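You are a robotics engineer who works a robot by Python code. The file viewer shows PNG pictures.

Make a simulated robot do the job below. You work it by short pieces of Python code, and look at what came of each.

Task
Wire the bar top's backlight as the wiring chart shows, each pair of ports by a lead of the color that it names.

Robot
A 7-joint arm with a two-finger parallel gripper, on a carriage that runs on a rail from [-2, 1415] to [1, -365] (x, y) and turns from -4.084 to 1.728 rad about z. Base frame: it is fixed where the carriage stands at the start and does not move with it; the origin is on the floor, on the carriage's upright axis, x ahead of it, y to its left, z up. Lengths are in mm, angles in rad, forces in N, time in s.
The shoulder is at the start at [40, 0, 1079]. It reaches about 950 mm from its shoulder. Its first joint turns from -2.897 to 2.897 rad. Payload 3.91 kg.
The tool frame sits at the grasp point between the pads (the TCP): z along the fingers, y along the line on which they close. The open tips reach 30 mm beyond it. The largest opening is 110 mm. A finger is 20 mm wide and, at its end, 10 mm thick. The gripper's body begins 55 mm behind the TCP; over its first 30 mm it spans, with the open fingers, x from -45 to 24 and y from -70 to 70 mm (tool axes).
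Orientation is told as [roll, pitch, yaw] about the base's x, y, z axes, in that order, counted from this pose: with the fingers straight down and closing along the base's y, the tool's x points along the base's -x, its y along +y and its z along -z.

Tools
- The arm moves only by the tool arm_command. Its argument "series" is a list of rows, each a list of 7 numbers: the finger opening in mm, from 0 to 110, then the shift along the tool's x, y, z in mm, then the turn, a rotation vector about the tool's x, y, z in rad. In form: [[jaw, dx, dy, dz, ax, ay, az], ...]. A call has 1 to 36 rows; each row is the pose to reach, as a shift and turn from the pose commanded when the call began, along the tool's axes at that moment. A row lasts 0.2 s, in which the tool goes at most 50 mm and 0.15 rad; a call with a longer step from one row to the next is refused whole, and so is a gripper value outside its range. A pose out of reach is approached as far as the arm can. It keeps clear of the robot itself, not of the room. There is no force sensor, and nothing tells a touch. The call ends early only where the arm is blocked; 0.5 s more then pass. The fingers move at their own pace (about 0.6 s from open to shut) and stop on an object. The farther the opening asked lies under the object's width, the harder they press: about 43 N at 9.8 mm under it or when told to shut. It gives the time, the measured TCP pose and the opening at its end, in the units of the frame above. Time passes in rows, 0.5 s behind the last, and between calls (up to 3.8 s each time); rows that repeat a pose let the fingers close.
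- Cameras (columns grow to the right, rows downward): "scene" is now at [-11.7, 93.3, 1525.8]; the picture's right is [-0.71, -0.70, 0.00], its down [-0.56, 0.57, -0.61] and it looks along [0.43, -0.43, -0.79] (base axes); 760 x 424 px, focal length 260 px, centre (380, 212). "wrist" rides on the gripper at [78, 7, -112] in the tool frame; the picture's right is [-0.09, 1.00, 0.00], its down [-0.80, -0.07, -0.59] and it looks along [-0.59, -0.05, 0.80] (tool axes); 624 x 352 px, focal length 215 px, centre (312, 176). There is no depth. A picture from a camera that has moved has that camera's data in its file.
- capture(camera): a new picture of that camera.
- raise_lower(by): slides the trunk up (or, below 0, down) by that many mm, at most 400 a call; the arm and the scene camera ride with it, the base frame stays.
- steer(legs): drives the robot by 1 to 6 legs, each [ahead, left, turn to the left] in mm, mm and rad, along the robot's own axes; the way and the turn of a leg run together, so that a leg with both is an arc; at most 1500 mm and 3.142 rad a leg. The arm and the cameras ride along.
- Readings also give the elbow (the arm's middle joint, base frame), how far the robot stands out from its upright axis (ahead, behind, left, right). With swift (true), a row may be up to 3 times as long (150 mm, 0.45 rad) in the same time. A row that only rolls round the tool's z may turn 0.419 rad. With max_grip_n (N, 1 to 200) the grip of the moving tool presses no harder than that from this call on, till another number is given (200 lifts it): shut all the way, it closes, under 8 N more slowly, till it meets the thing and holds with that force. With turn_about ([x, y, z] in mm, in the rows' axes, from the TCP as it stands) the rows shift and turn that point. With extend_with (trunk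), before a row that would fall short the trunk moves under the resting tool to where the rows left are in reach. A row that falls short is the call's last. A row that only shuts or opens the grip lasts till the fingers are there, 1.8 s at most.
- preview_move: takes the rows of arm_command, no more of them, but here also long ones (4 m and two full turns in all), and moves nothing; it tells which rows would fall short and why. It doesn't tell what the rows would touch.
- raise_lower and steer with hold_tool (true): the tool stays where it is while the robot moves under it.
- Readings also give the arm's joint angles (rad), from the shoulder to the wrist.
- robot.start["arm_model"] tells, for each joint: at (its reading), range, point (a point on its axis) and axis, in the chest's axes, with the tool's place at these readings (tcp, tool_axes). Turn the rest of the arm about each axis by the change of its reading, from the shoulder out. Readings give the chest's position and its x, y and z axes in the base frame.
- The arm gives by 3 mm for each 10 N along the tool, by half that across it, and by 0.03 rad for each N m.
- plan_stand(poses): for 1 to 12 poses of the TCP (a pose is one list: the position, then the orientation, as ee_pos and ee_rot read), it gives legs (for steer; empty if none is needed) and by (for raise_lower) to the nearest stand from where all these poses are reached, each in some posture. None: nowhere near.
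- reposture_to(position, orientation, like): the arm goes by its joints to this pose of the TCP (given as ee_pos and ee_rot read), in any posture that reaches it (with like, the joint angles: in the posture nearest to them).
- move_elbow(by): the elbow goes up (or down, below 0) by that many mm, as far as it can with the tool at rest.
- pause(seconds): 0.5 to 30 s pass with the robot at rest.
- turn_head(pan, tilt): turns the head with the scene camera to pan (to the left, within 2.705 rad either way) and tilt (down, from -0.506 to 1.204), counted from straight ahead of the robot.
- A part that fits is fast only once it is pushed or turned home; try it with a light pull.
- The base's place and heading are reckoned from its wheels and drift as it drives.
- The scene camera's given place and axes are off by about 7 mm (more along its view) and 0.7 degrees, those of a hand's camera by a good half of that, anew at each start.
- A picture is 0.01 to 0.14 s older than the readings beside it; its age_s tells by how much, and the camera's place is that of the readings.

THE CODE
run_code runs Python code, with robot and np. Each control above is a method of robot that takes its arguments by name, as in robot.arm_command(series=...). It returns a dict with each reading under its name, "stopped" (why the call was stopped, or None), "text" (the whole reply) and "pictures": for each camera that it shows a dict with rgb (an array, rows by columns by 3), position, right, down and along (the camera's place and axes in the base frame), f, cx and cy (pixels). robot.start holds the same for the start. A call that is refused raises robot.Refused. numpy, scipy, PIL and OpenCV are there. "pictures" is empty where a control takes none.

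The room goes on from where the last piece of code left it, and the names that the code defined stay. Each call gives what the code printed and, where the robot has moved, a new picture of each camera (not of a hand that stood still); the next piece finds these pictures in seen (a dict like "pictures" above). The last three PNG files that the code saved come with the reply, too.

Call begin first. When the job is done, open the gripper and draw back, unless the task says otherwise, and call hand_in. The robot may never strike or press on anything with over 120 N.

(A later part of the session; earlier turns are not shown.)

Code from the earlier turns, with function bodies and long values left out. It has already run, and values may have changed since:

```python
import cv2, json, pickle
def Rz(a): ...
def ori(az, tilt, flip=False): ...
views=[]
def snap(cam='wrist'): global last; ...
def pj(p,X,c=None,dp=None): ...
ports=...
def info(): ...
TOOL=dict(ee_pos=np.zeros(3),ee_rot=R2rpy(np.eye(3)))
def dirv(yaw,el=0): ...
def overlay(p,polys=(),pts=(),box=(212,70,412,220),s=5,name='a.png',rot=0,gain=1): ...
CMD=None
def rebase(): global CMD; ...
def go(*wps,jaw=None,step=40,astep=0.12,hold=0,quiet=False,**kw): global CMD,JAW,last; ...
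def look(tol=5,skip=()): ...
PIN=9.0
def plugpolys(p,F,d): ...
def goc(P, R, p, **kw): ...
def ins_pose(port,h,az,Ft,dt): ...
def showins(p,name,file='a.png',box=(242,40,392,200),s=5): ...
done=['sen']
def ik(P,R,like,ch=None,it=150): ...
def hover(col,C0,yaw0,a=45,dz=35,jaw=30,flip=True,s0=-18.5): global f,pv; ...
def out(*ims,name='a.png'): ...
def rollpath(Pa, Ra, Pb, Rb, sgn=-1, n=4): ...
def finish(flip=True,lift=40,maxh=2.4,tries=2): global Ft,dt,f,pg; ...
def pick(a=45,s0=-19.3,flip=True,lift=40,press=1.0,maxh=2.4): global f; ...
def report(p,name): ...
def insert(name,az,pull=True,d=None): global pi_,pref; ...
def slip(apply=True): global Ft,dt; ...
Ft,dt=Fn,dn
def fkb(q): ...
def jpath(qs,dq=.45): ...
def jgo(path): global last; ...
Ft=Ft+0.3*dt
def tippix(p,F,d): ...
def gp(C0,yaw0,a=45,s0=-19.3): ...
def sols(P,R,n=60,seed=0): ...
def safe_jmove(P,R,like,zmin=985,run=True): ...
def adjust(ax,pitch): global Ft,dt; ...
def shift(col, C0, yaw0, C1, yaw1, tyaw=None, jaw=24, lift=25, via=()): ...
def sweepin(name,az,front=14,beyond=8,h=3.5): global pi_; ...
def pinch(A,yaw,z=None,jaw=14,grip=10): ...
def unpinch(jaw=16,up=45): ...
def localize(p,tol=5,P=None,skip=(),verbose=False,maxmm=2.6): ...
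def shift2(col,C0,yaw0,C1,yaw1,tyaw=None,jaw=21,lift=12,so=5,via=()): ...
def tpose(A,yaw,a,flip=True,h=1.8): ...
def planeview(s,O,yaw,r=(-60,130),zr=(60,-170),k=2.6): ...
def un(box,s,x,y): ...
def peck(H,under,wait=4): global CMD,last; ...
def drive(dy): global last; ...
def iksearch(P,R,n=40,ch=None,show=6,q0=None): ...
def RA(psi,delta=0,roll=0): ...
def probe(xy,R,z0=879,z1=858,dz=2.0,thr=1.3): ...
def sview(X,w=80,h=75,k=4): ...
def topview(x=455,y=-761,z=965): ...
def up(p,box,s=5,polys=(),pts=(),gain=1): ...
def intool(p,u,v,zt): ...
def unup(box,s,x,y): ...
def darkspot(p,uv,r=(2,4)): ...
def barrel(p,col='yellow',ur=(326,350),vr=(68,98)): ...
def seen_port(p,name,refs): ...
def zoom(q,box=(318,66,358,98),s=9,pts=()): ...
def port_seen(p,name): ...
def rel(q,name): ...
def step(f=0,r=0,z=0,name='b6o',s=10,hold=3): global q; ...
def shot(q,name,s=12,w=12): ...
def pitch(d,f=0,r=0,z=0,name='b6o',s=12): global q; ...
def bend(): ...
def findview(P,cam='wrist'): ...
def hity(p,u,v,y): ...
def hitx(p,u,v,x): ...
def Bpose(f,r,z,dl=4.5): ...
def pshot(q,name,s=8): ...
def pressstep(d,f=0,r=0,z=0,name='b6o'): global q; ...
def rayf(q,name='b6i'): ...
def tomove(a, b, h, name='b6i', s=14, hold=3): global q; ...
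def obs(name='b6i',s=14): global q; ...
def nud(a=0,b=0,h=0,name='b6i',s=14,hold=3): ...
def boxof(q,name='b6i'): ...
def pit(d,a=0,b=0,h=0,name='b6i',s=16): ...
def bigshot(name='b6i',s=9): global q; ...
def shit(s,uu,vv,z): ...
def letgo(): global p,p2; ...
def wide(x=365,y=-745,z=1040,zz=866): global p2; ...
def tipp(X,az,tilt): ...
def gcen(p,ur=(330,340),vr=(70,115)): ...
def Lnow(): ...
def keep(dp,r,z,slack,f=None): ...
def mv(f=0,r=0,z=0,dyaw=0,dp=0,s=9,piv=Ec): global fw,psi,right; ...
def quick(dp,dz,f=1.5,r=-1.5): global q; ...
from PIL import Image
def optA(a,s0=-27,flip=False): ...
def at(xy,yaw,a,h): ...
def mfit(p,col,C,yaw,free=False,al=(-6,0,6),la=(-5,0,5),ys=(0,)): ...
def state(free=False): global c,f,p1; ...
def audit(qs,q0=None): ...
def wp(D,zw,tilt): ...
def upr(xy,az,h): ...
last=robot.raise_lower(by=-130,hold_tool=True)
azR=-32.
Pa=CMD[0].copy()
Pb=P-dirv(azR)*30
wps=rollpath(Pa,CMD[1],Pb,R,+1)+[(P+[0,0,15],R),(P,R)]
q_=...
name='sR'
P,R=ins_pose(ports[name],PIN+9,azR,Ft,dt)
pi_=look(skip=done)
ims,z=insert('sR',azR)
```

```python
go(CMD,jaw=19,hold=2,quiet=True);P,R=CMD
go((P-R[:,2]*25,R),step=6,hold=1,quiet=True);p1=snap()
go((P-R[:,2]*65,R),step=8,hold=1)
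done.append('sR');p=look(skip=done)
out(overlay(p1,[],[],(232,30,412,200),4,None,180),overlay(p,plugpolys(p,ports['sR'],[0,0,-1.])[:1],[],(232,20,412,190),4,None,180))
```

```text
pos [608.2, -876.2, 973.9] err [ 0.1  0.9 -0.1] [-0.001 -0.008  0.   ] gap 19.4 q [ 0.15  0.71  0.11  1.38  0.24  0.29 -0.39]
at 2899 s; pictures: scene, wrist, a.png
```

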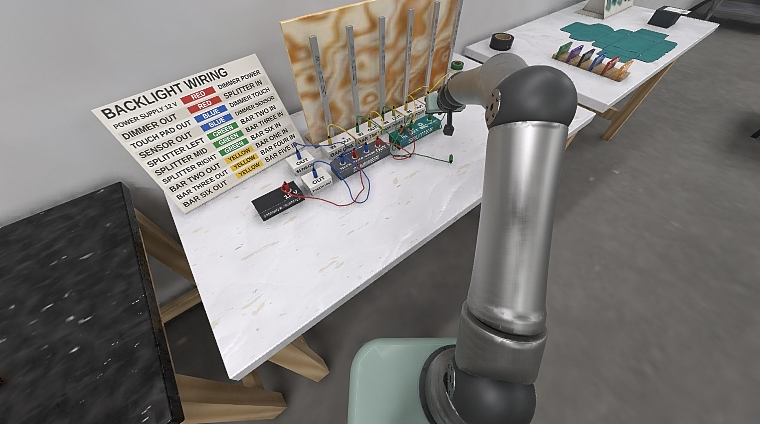

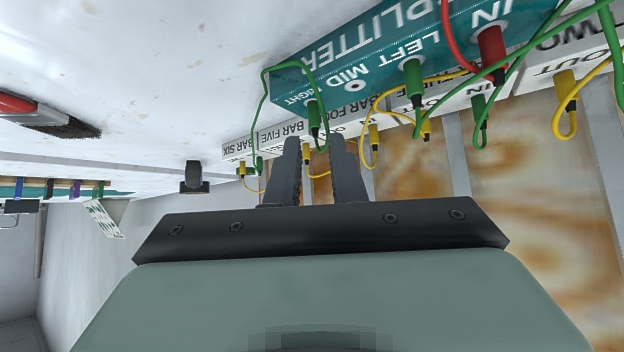

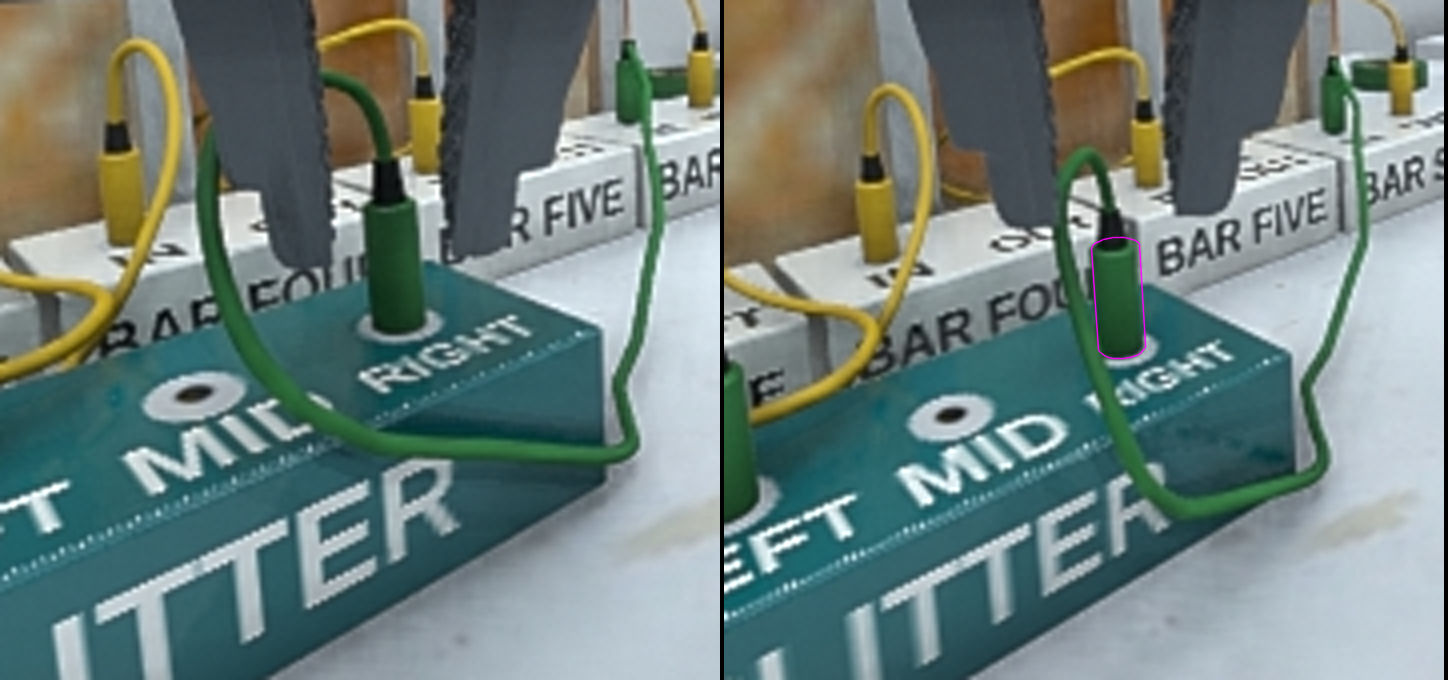

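```python
go((np.array([560,-840,1020.]),ori(-25,35)),step=25,hold=1,quiet=True)
go((np.array([560,-780,1010.]),ori(0,22)),jaw=100,step=25,hold=2)
p=look(skip=done);pA=p
Image.fromarray(cv2.resize(np.rot90(p['rgb'][0:215,130:500],2),None,fx=4,fy=4,interpolation=cv2.INTER_CUBIC)).save('a.png')
Image.fromarray(sview(np.array([640,-780,900.]),50,42,10)).save('b.png')
```

```text
pos [559.0, -779.3, 1010.9] err [-1.   0.7  0.9] [-0.005 -0.     0.002] gap 100.4 q [ 0.21  0.6   0.25  1.34  0.12  0.92 -0.74]
at 2902 s; pictures: scene, wrist, a.png, b.png
```

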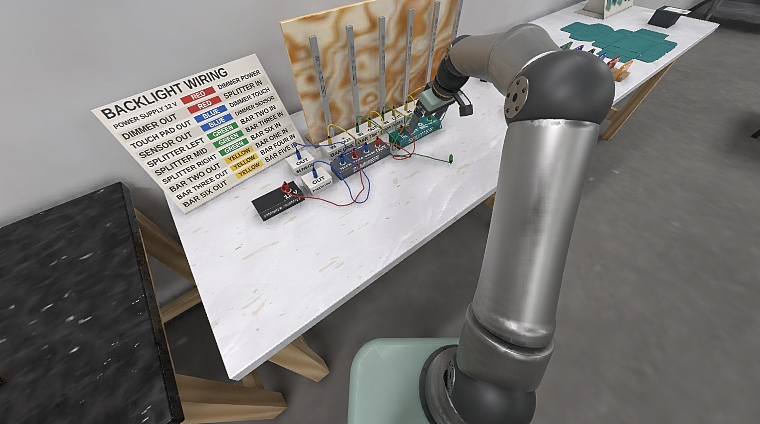

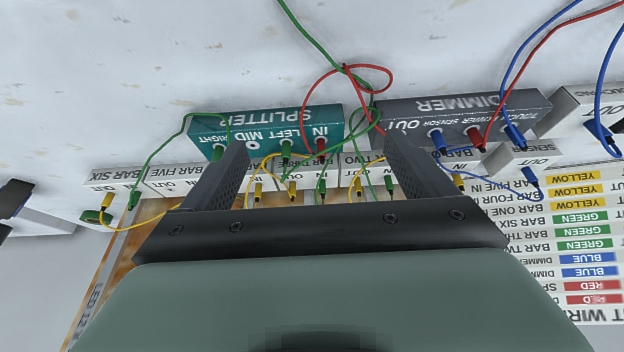

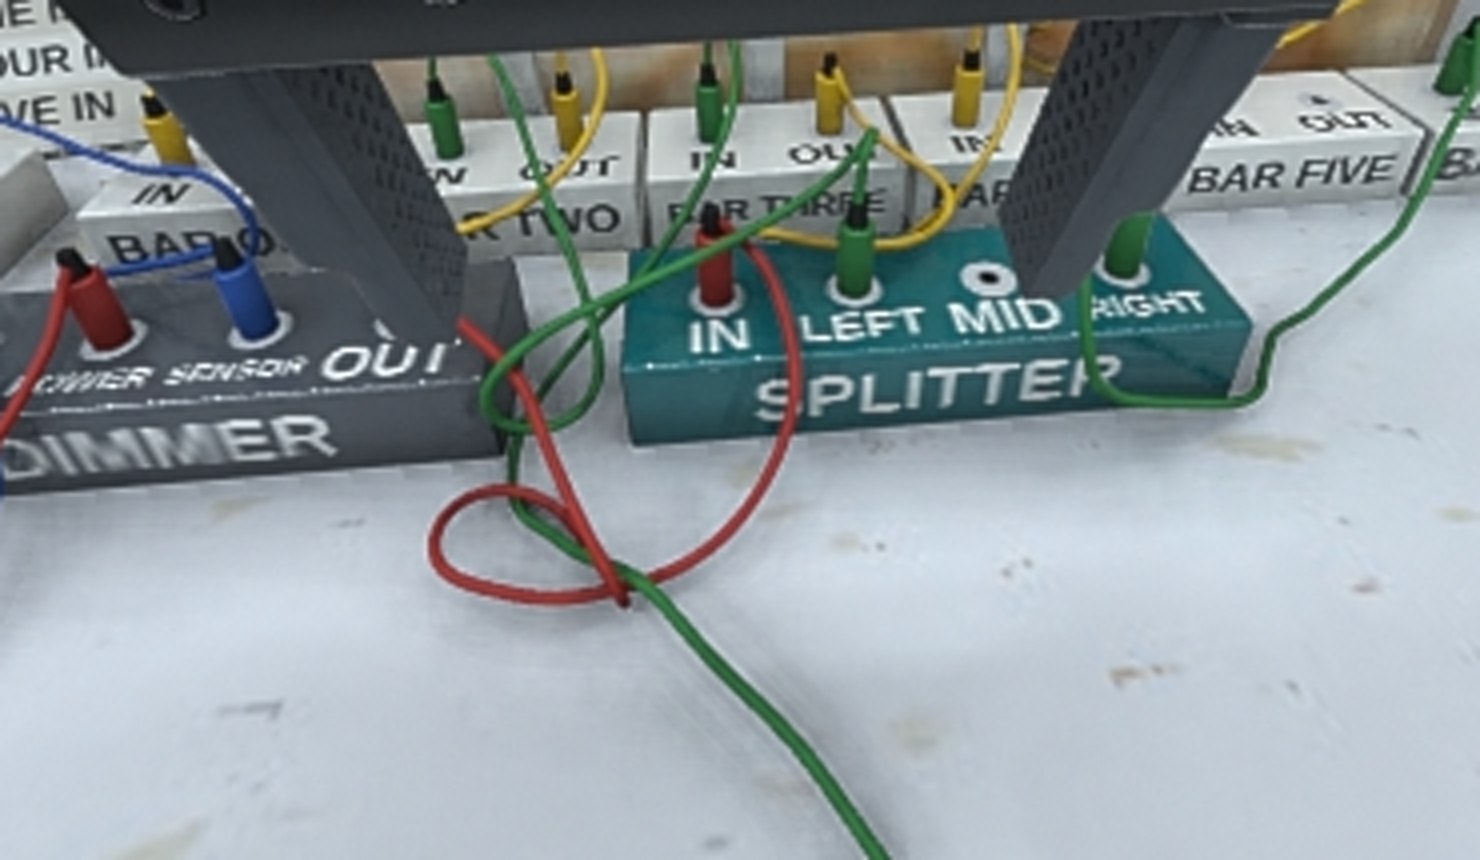

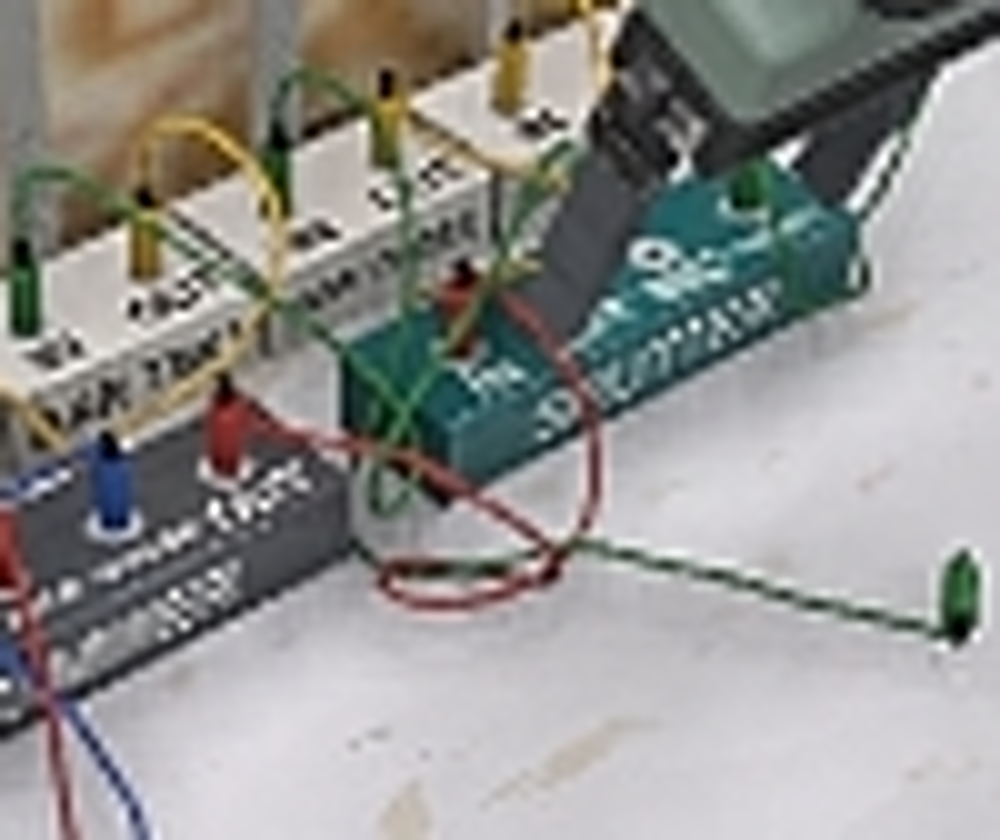

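```python
C2=np.array([490.5,-846.3]);G,R=gp(C2,-48)
for lk in ([0.4,0.7,0.9,2.1,-2.2,0.5,-1.14],[0.6,0.8,1.1,2.0,-1.9,0.6,-1.3]):
    for dz in (120,35,0):
        q_,e,el,w=ik(G+[0,0,dz],R,lk);print(dz,q_.round(2),round(e,1),el.round(0),w.round(0))
    print()
azM=-27.
P,Rm_=ins_pose(ports['sM'],0,azM,Ft,dt)
for dz in (70,0):
    q_,e,el,w=ik(P+[0,0,dz],Rm_,[0.1,0.85,0.1,1.2,0.2,0.35,-0.4]);print(dz,q_.round(2),round(e,1),el.round(0),w.round(0))
```

```text
120 [ 0.94  0.62  1.12  1.86 -1.5   0.57 -1.9 ] 0.0 [  61. -628. 1297.] [ 380. -723. 1154.]
35 [ 0.64  0.59  0.68  1.93 -1.86  0.36 -1.43] 0.0 [ 120. -615. 1296.] [ 380. -723. 1069.]
0 [ 0.63  0.67  0.67  1.94 -2.06  0.4  -1.26] 0.0 [ 128. -635. 1278.] [ 380. -723. 1034.]

120 [ 0.98  0.68  1.21  1.86 -1.55  0.64 -1.89] 0.0 [  51. -646. 1284.] [ 380. -723. 1154.]
35 [ 0.83  0.71  0.95  1.93 -1.87  0.53 -1.55] 0.0 [  87. -656. 1270.] [ 380. -723. 1069.]
0 [ 0.81  0.79  0.93  1.94 -2.02  0.56 -1.43] 0.0 [  93. -674. 1250.] [ 380. -723. 1034.]

70 [ 0.11  0.73  0.12  1.26  0.21  0.39 -0.39] 0.0 [ 240. -584. 1256.] [ 516. -790. 1145.]
0 [ 0.14  0.81  0.17  1.32  0.21  0.25 -0.44] 0.0 [ 249. -603. 1232.] [ 516. -790. 1075.]
at 2902 s; pictures: none, as the robot has not moved
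```

```python
go((np.array([520,-810,1030.]),ori(-10,20)),jaw=26,step=25,hold=1,quiet=True)
safe_jmove(G+[0,0,120],R,[0.95,0.66,1.17,1.86,-1.53,0.6,-1.9],zmin=1000)
im=hover('green',C2,-48,a=45,jaw=26,flip=True);info()
```

```text
to [ 0.96  0.65  1.17  1.86 -1.53  0.6  -1.9 ] ik err 0.0 hand box [ 468. -832.  993.] [ 510. -811. 1024.]
q [0.927, 0.611, 1.1, 1.855, -1.482, 0.555, -1.909] elbow [64.4, -625.5, 1295.8] chest [0.7, -369.4, 994.4]
pos [476.3, -830.5, 924.5] err [-1.1  1.2  0.7] [-0.001 -0.003 -0.002] gap 26.0 q [ 0.85  0.73  0.98  1.93 -1.87  0.55 -1.55]
plug green [ 491.1 -847.2  864.4  -48.3   -0. ] rms 0.14 n 83
q [0.848, 0.726, 0.984, 1.932, -1.874, 0.545, -1.552] elbow [83.5, -659.8, 1266.8] chest [0.7, -369.3, 994.8]
at 2909 s; pictures: scene, wrist, a.png
```

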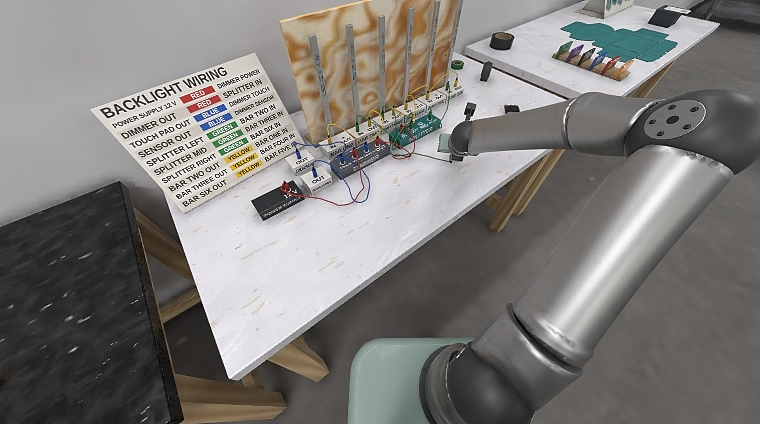

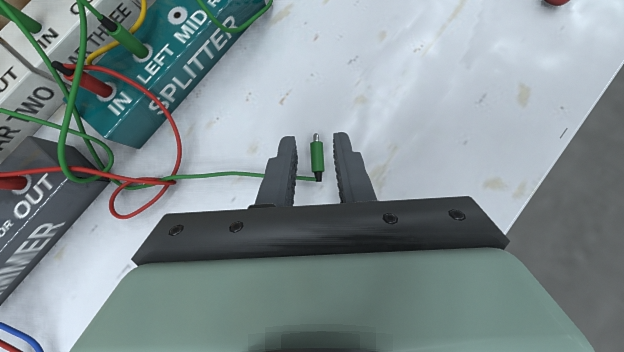

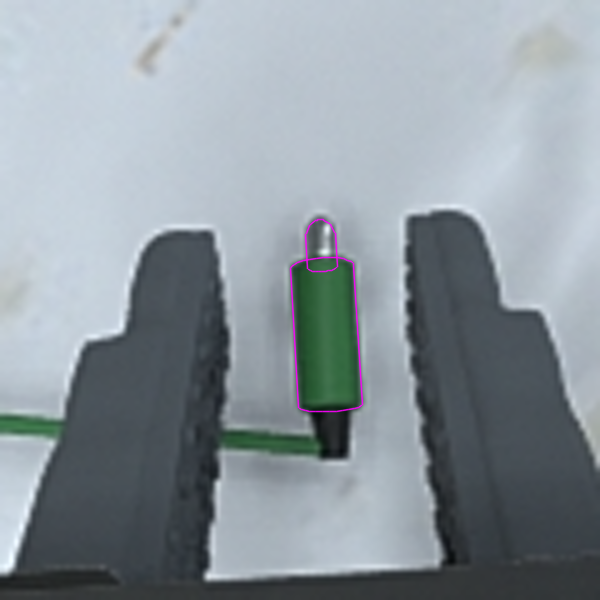

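```python
im=pick(45,-19.0,True,lift=25)
k=[i for i,v in enumerate(views) if v is pg][0];pb=views[k-1]
try: slip(False)
except Exception as e: print('slip check failed',e)
box=(298,114,334,184)
out(overlay(pb,plugpolys(TOOL,Ft,dt),[],box,12,None,gain=1.2),overlay(pg,plugpolys(TOOL,Ft,dt),[],box,12,None,gain=1.1))
```

```text
plug green [ 490.8 -847.   864.4  -48.1    0. ] rms 0.15 n 97
corner over contact height -0.2
plug green [ 490.1 -846.9  864.4  -48.1    0. ] rms 0.14 n 100
Ft [ 6.26 -0.97 40.26] dt [ 0.708 -0.01   0.706]
pos [478.2, -833.7, 910.7] err [-0.3  0.4 -1. ] [-0.005 -0.002 -0.006] gap 10.6 q [ 0.83  0.76  0.98  1.92 -1.91  0.57 -1.53]
bias [-0.19  0.36  0.92] moved px [-0.96 -0.69 -0.7 ] axial, pitch, depth [ 0.52  1.24 -0.  ] res [ 0.  -0.1  0.   0.2  0.2 -0. ]
tip clearance 4.6
at 2913 s; pictures: scene, wrist, a.png
```

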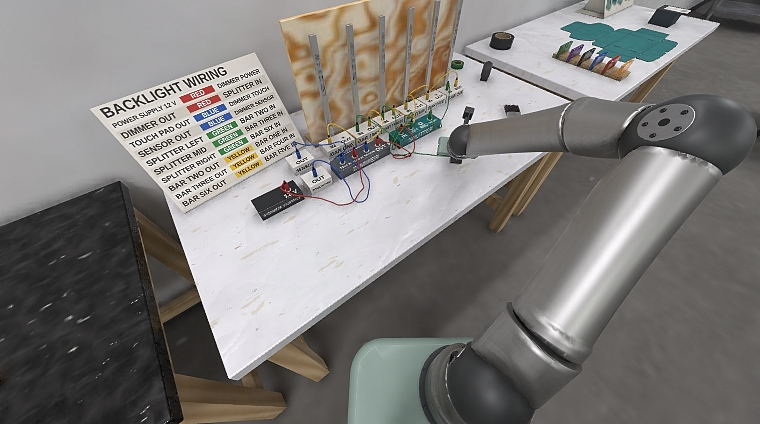

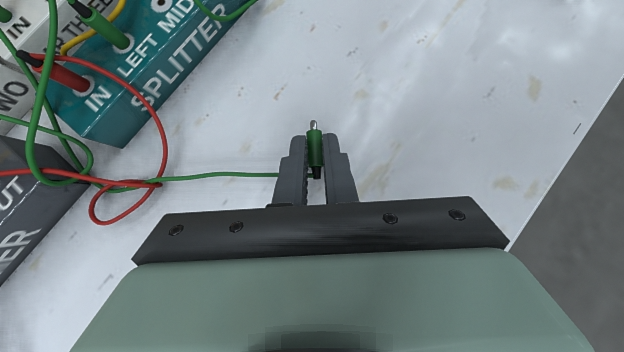

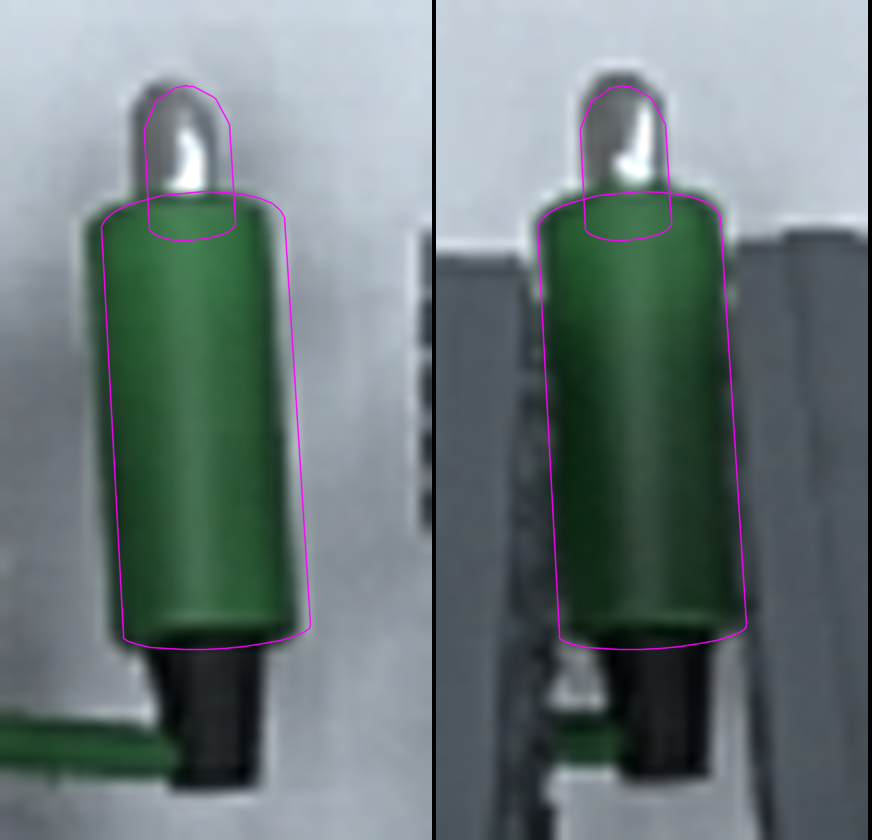

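```python
adjust(0.5,0.5)
P,Rm_=ins_pose(ports['sM'],PIN+30,azM,Ft,dt)
q_=np.array(last['joint angles'],float);qs=[]
for P_,R_,lk in [(np.array([500,-825,960.]),ori(-45,42,True),[0.85,0.7,1.0,1.85,-1.7,0.55,-1.7]),
                 (np.array([535,-822,975.]),ori(-40,36,True)@Rz(60),[0.65,0.65,0.8,1.65,-1.1,0.55,-1.25]),
                 (np.array([565,-825,985.]),ori(-33,36,True)@Rz(120),[0.35,0.65,0.45,1.5,-0.45,0.5,-0.8]),
                 (P-dirv(azM)*35+[0,0,20],Rm_,[0.13,0.72,0.13,1.35,0.2,0.35,-0.4])]:
    q_,e,el,w=ik(P_,R_,lk);qs.append(q_);print(P_.round(0),q_.round(2),round(e,1))
q0=np.array(last['joint angles'],float)
for q1 in qs:
    for s_ in (.33,.67,1):
        P_,R_,_=fkb(q0+(q1-q0)*s_);rl=P_+R_@(Ft-dt*35);print(P_.round(0),'to red loop',np.linalg.norm(rl-[590,-745,870]).round(0),'cam',(P_+R_@[78,7,-112]).round(0))
    q0=q1
```

```text
[ 500. -825.  960.] [ 0.84  0.72  1.06  1.82 -1.55  0.58 -1.91] 0.0
[ 535. -822.  975.] [ 0.66  0.68  0.88  1.64 -1.04  0.56 -1.34] 0.0
[ 565. -825.  985.] [ 0.39  0.61  0.49  1.53 -0.44  0.46 -0.85] 0.0
[ 614. -840.  988.] [ 0.17  0.65  0.19  1.44  0.22  0.29 -0.44] 0.0
[ 484. -832.  926.] to red loop 141.0 cam [ 466. -820. 1061.]
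[ 492. -829.  943.] to red loop 138.0 cam [ 475. -819. 1078.]
[ 500. -825.  960.] to red loop 137.0 cam [ 483. -818. 1095.]
[ 509. -826.  961.] to red loop 128.0 cam [ 476. -837. 1093.]
[ 521. -825.  966.] to red loop 120.0 cam [ 467. -849. 1089.]
[ 535. -822.  975.] to red loop 117.0 cam [ 459. -851. 1085.]
[ 543. -821.  970.] to red loop 112.0 cam [ 450. -848. 1066.]
[ 553. -822.  974.] to red loop 116.0 cam [ 444. -837. 1054.]
[ 565. -825.  985.] to red loop 132.0 cam [ 444. -823. 1049.]
[ 582. -826.  982.] to red loop 136.0 cam [ 455. -806. 1029.]
[ 599. -831.  983.] to red loop 149.0 cam [ 473. -788. 1016.]
[ 614. -840.  988.] to red loop 167.0 cam [ 497. -773. 1011.]
at 2913 s; pictures: none, as the robot has not moved
```

```python
jgo(jpath(qs,.45))
pi_=look(skip=done);report(pi_,'sM')
out(showins(pi_,'sM',None,(212,0,472,210),4),sview(np.array([640,-800,910.]),42,42,9))
```

```text
q [0.176, 0.653, 0.195, 1.443, 0.22, 0.284, -0.435] elbow [213.0, -584.0, 1276.8] chest [0.8, -369.0, 995.4]
face [-30.16  15.89  58.71] n 1
at 2920 s; pictures: scene, wrist, a.png
```

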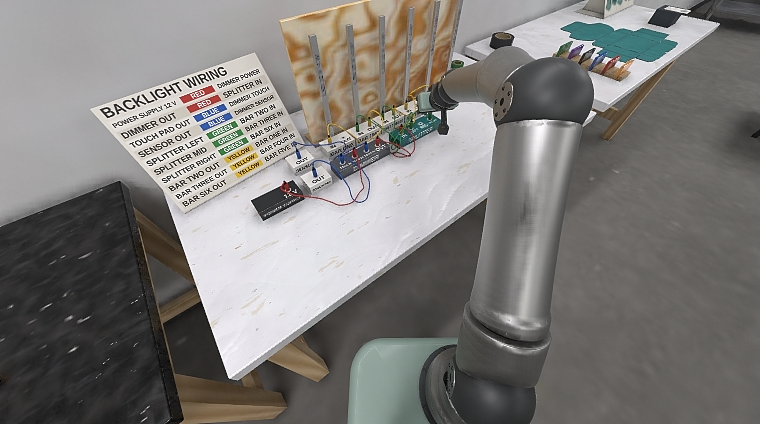

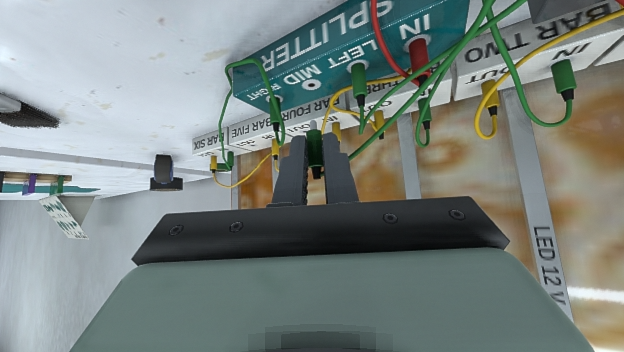

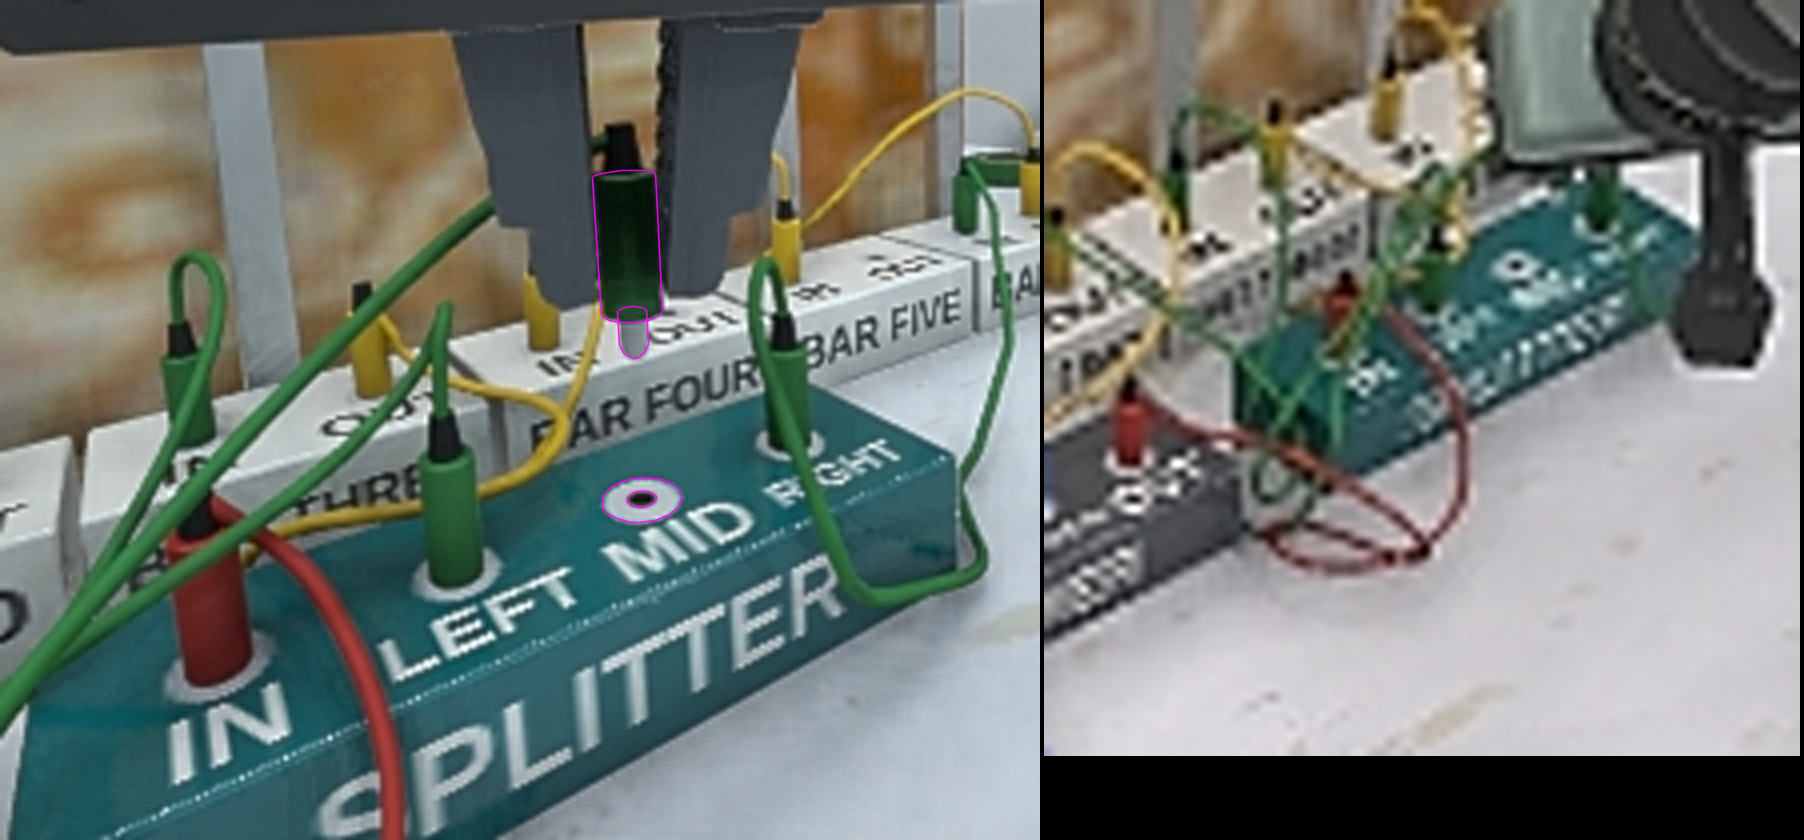

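```python
name='sM'
P,R=ins_pose(ports[name],PIN+35,azM,Ft,dt);goc(P,R,pi_,step=12,quiet=True)
P,R=ins_pose(ports[name],PIN+12,azM,Ft,dt);goc(P,R,pi_,step=8,hold=2);pi_=look(skip=done);report(pi_,name)
out(showins(pi_,name,None,(232,30,432,200),5))
```

```text
pos [644.3, -856.2, 950.7] err [-0.5 -0.   0.5] [-0.004  0.004  0.003] gap 10.6 q [ 0.13  0.78  0.16  1.31  0.2   0.28 -0.42]
face [-0.7  -0.47 21.76] n 1
at 2923 s; pictures: scene, wrist, a.png
```

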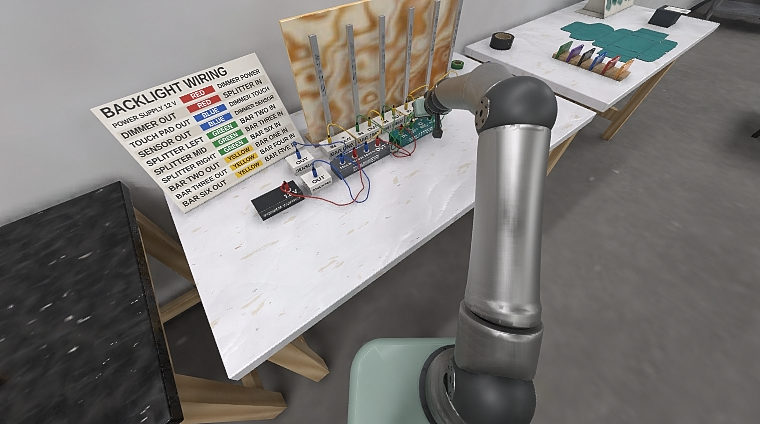

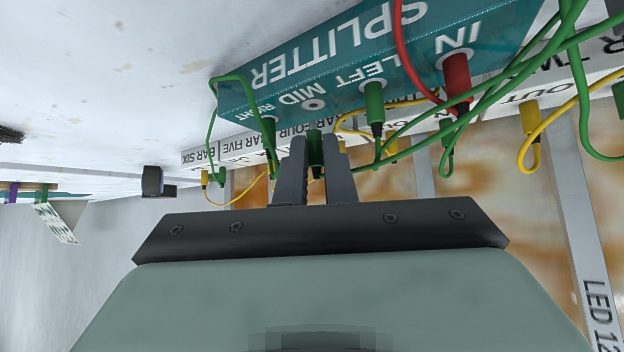

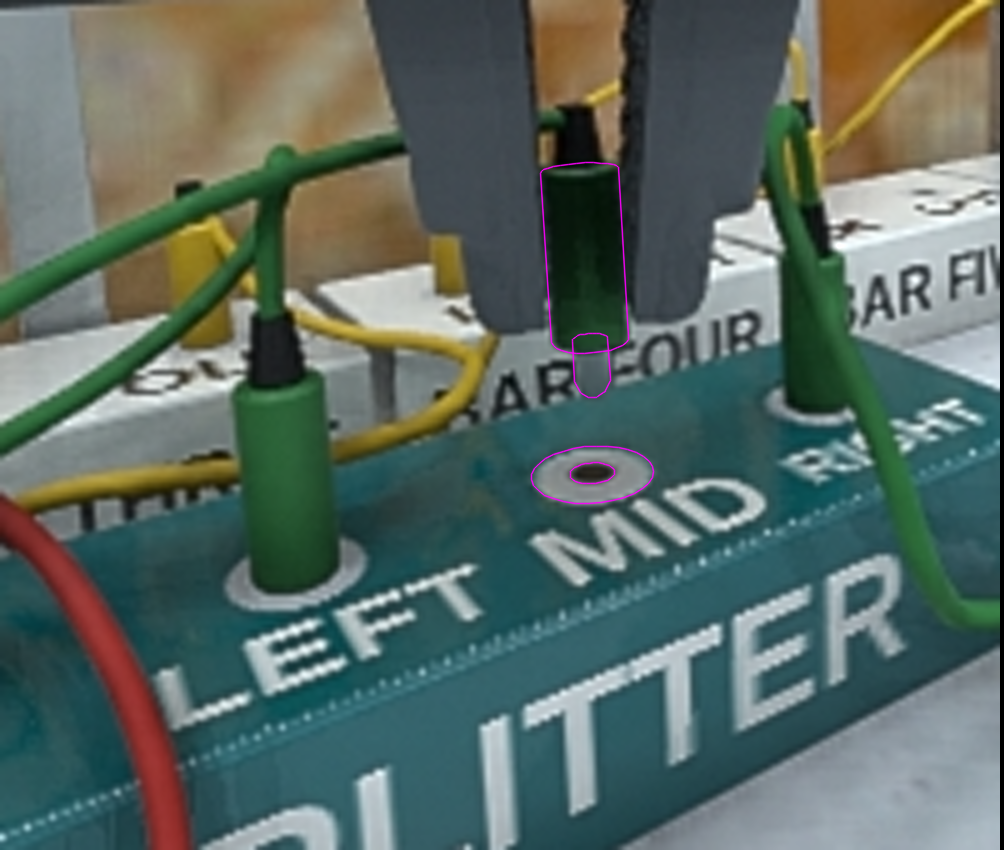

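```python
ims,z=insert('sM',azM);print(z);out(*ims)
```

```text
face [ 0.5   0.39 16.76] n 1
fine face [ 0.35 -0.65 10.07] n 0
cmd h 5 face [ 0.18 -1.37  6.45] n 0
cmd h 1 face [ 1.24 -0.15  4.98] n 0
cmd h -4 face [ 0.58 -0.28  1.54] n 0
cmd h -7 face [ 0.65 -0.58 -0.63] n 0
cmd h -8.5 face [ 0.73 -0.81 -0.39] n 0
cmd h 1.6 face [ 0.51 -0.68 -0.57] n 0
cmd h -7 face [ 0.7  -0.97 -1.03] n 0
rise under the pull 0.46
cmd h -1 face [ 1.23 -0.26  0.02] n 0
0.022541903967180588
at 2929 s; pictures: scene, wrist, a.png
```

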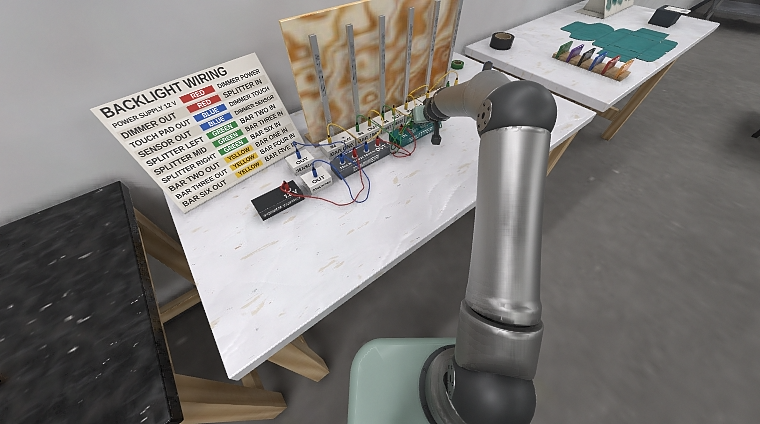

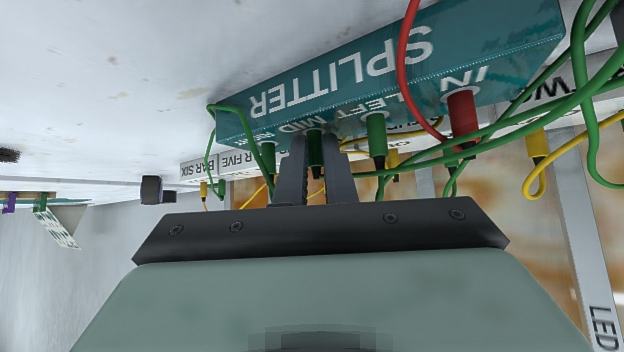

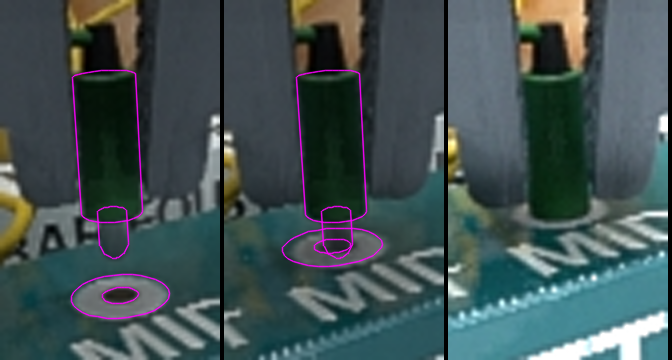

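```python
go(CMD,jaw=19,hold=2,quiet=True);P,R=CMD
go((P-R[:,2]*25,R),step=6,hold=1,quiet=True);p1=snap()
go((P-R[:,2]*65,R),step=8,hold=1)
done.append('sM');p=look(skip=done)
pol=sum([plugpolys(p,ports[n],[0,0,-1.])[:1] for n in ('sI','sL','sM','sR')],[])
out(overlay(p1,[],[],(232,30,432,200),4,None,180),overlay(p,pol,[],(232,10,452,180),4,None,180))
```

```text
pos [603.1, -835.1, 973.8] err [-0.9  0.7  1. ] [-0.001  0.003  0.003] gap 19.7 q [ 0.21  0.64  0.24  1.51  0.21  0.23 -0.45]
at 2933 s; pictures: scene, wrist, a.png
```

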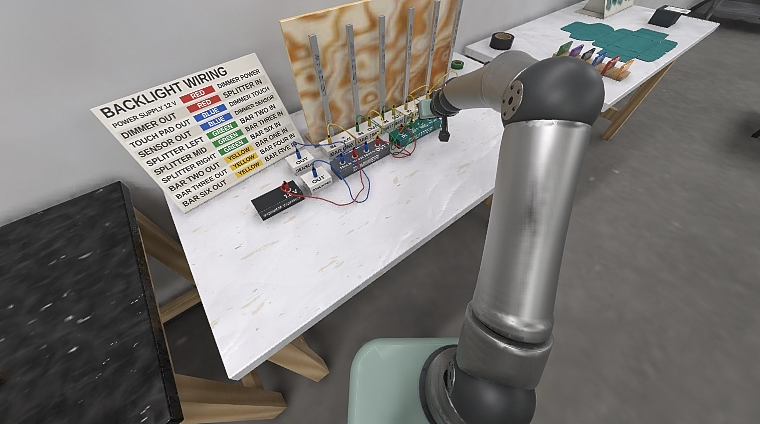

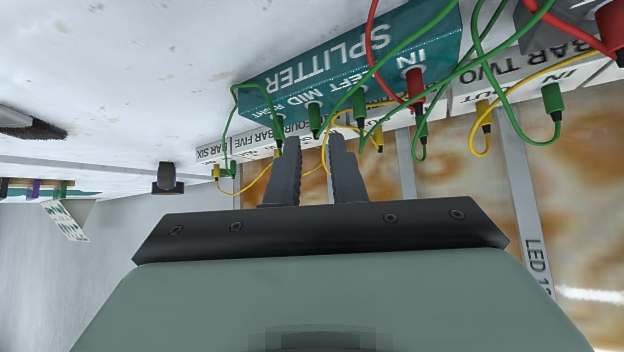

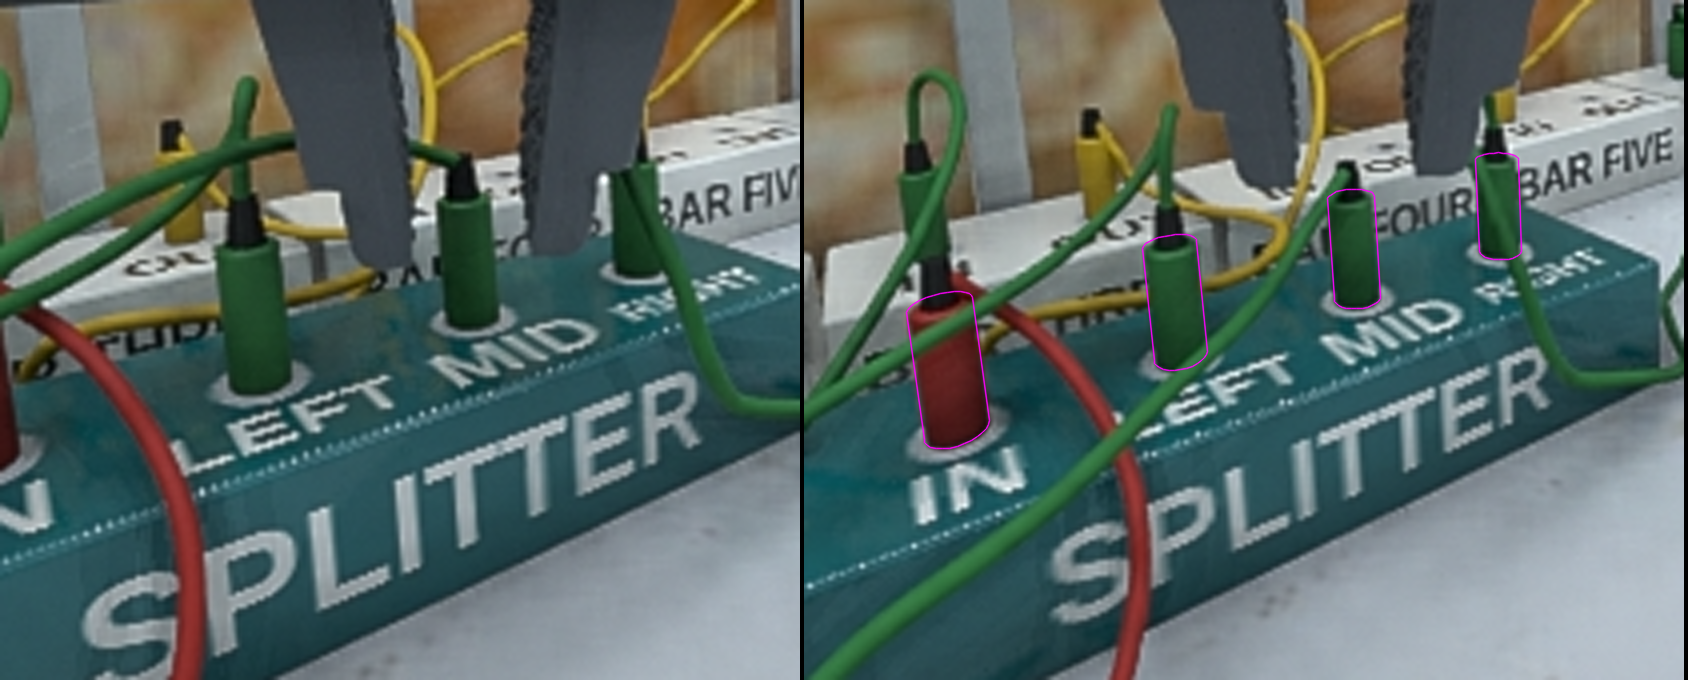

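```python
print({n:X.round(0).tolist() for n,X in ports.items()})
go((np.array([560,-820,1030.]),ori(-20,35)),step=25,quiet=True)
V=[]
for P_,az,t in [([640,-1030,1000.],-28,50),([640,-850,1020.],-8,28)]:
    go((np.array(P_),ori(az,t)),jaw=105,step=25,hold=2);V.append(look(skip=done))
def rowview(p,k=3.6,box=(110,10,520,215)):
    pol=[]
    for n in done:
        u,v=pj(p,ports[n])
        if 0<u<624 and 0<v<352 and (ports[n]-p['position'])@p['along']>20: pol+=plugpolys(p,ports[n],[0,0,-1.])[:1]
    return overlay(p,pol,[],box,k,None,180,gain=1.1)
Image.fromarray(rowview(V[0])).save('a.png');Image.fromarray(rowview(V[1])).save('b.png')
```

```text
{'b1i': [771.0, -553.0, 896.0], 'b1o': [771.0, -605.0, 896.0], 'b2i': [771.0, -665.0, 896.0], 'b2o': [771.0, -717.0, 896.0], 'b3i': [771.0, -777.0, 896.0], 'b3o': [771.0, -829.0, 896.0], 'b4i': [772.0, -889.0, 896.0], 'b4o': [772.0, -941.0, 896.0], 'b5i': [772.0, -1001.0, 896.0], 'b5o': [772.0, -1053.0, 896.0], 'b6i': [772.0, -1113.0, 896.0], 'b6o': [773.0, -1165.0, 896.0], 'dO': [666.0, -673.0, 896.0], 'dP': [666.0, -581.0, 896.0], 'dS': [666.0, -627.0, 896.0], 'dT': [666.0, -535.0, 896.0], 'psu': [665.0, -350.0, 896.0], 'sI': [666.0, -775.0, 896.0], 'sL': [666.0, -821.0, 896.0], 'sM': [667.0, -867.0, 896.0], 'sR': [667.0, -913.0, 896.0], 'sen': [770.0, -439.0, 896.0], 'tp': [665.0, -440.0, 896.0]}
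pos [638.5, -1028.4, 1002.0] err [-1.5  1.6  2. ] [-0.003  0.    -0.001] gap 104.6 q [ 0.25  1.26  0.21  0.25  0.17  0.83 -0.5 ]
pos [641.1, -850.7, 1021.1] err [ 1.1 -0.7  1.1] [-0.006 -0.002 -0.001] gap 104.6 q [ 0.15  0.88  0.22  0.83  0.09  1.02 -0.59]
at 2939 s; pictures: scene, wrist, a.png, b.png
```

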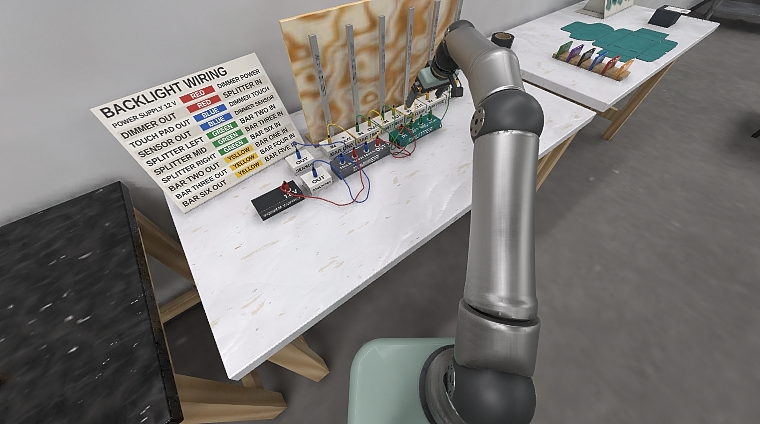

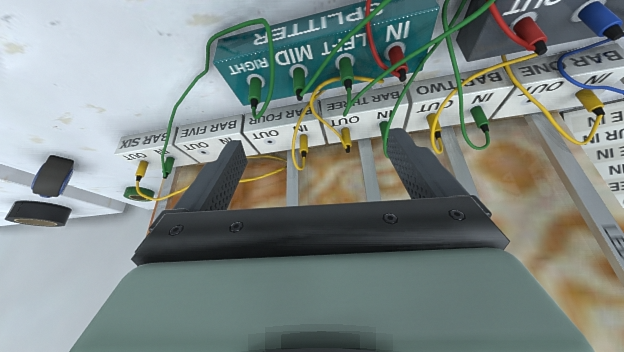

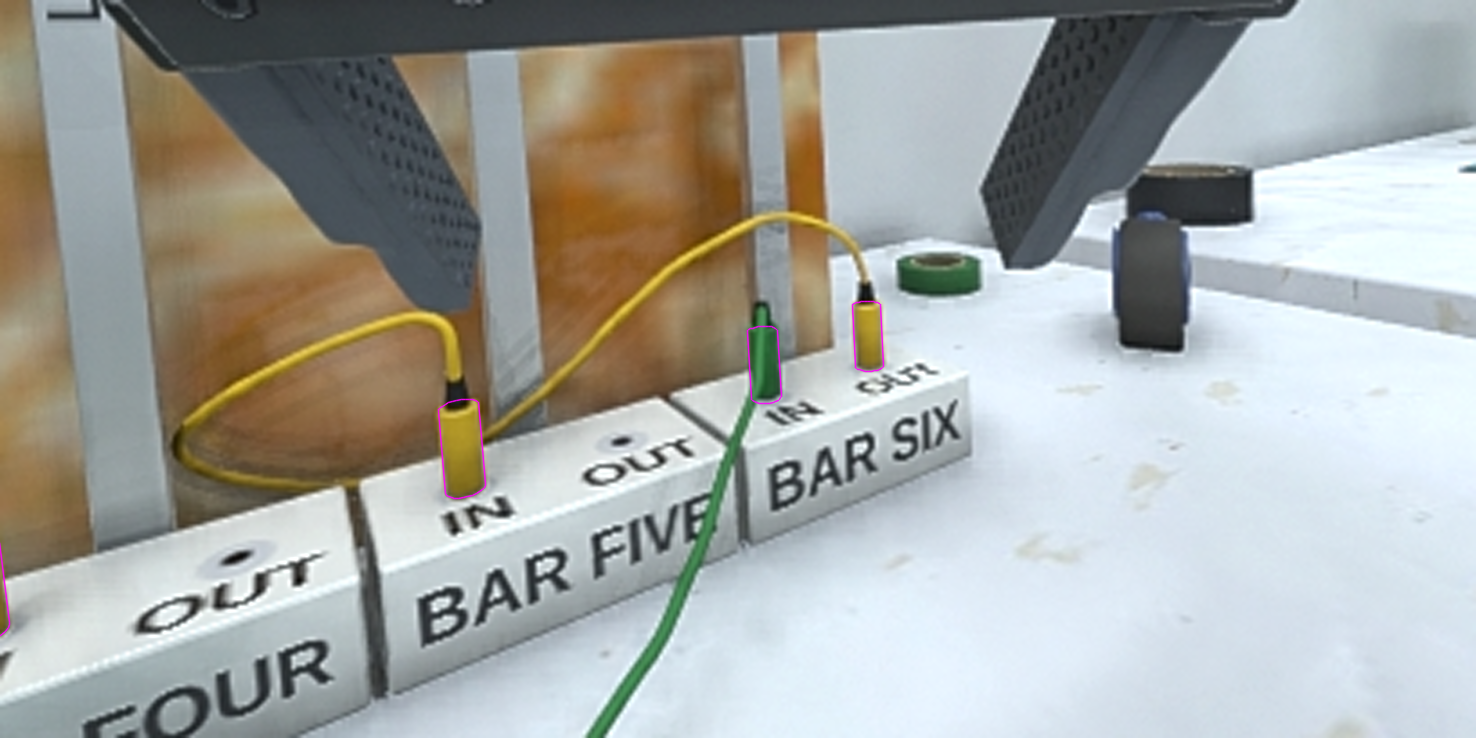

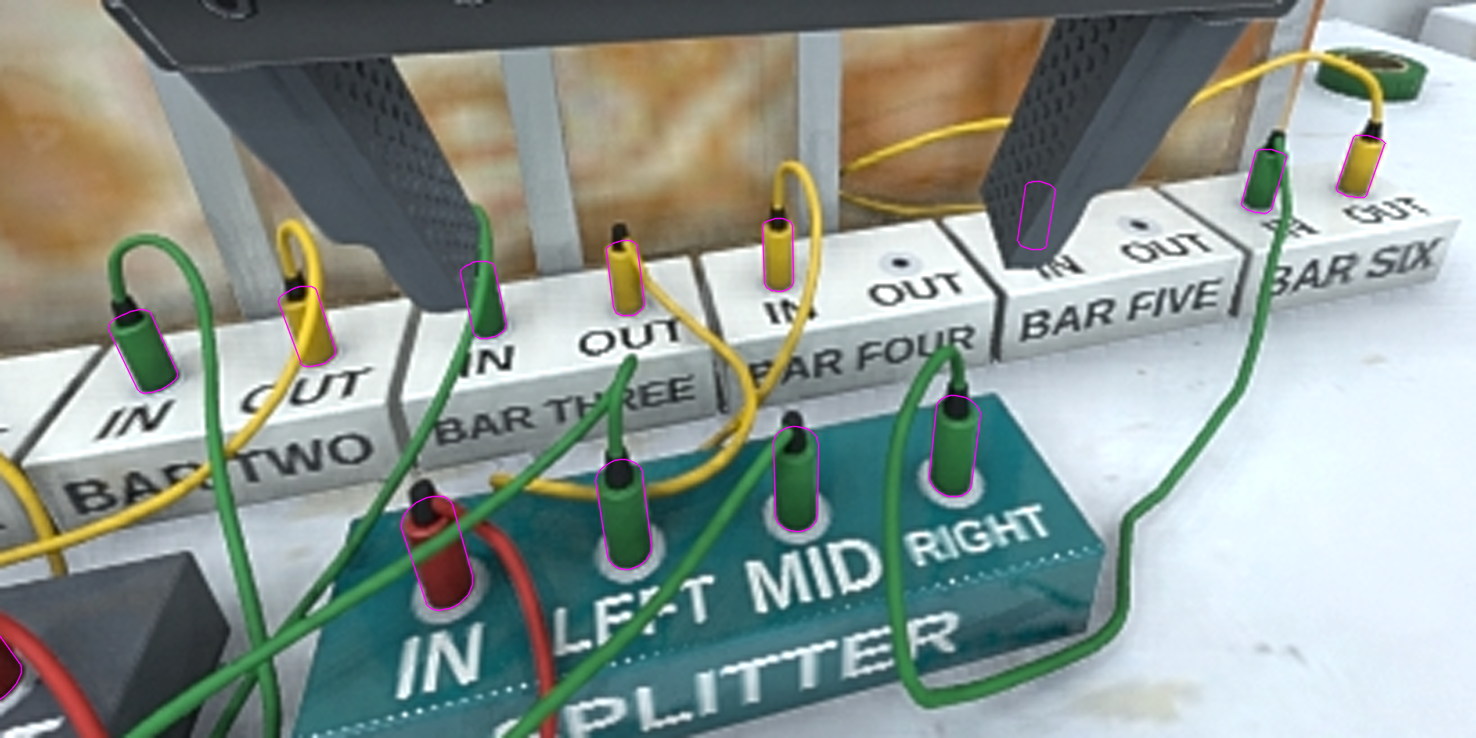

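```python
for P_,az,t in [([590,-715,1030.],0,15),([600,-490,1030.],0,24)]:
    go((np.array(P_),ori(az,t)),jaw=105,step=25,hold=2);V.append(look(skip=done))
Image.fromarray(rowview(V[2],3.6,(110,0,520,215))).save('a.png');Image.fromarray(rowview(V[3],3.6,(110,0,520,215))).save('b.png')
s=snap('scene');Image.fromarray(cv2.resize(s['rgb'][40:230,80:330],None,fx=5,fy=5,interpolation=cv2.INTER_CUBIC)).save('c.png')
```

```text
pos [589.7, -714.3, 1029.5] err [-0.3  0.7 -0.5] [-0.001 -0.     0.003] gap 104.6 q [ 0.04  0.59  0.21  1.27  0.02  1.06 -0.54]
pos [600.2, -490.8, 1030.5] err [ 0.2 -0.8  0.5] [-0.006  0.003  0.001] gap 104.6 q [-0.25  0.33  0.26  1.72 -0.02  0.7  -0.16]
at 2944 s; pictures: scene, wrist, a.png, b.png, c.png
```

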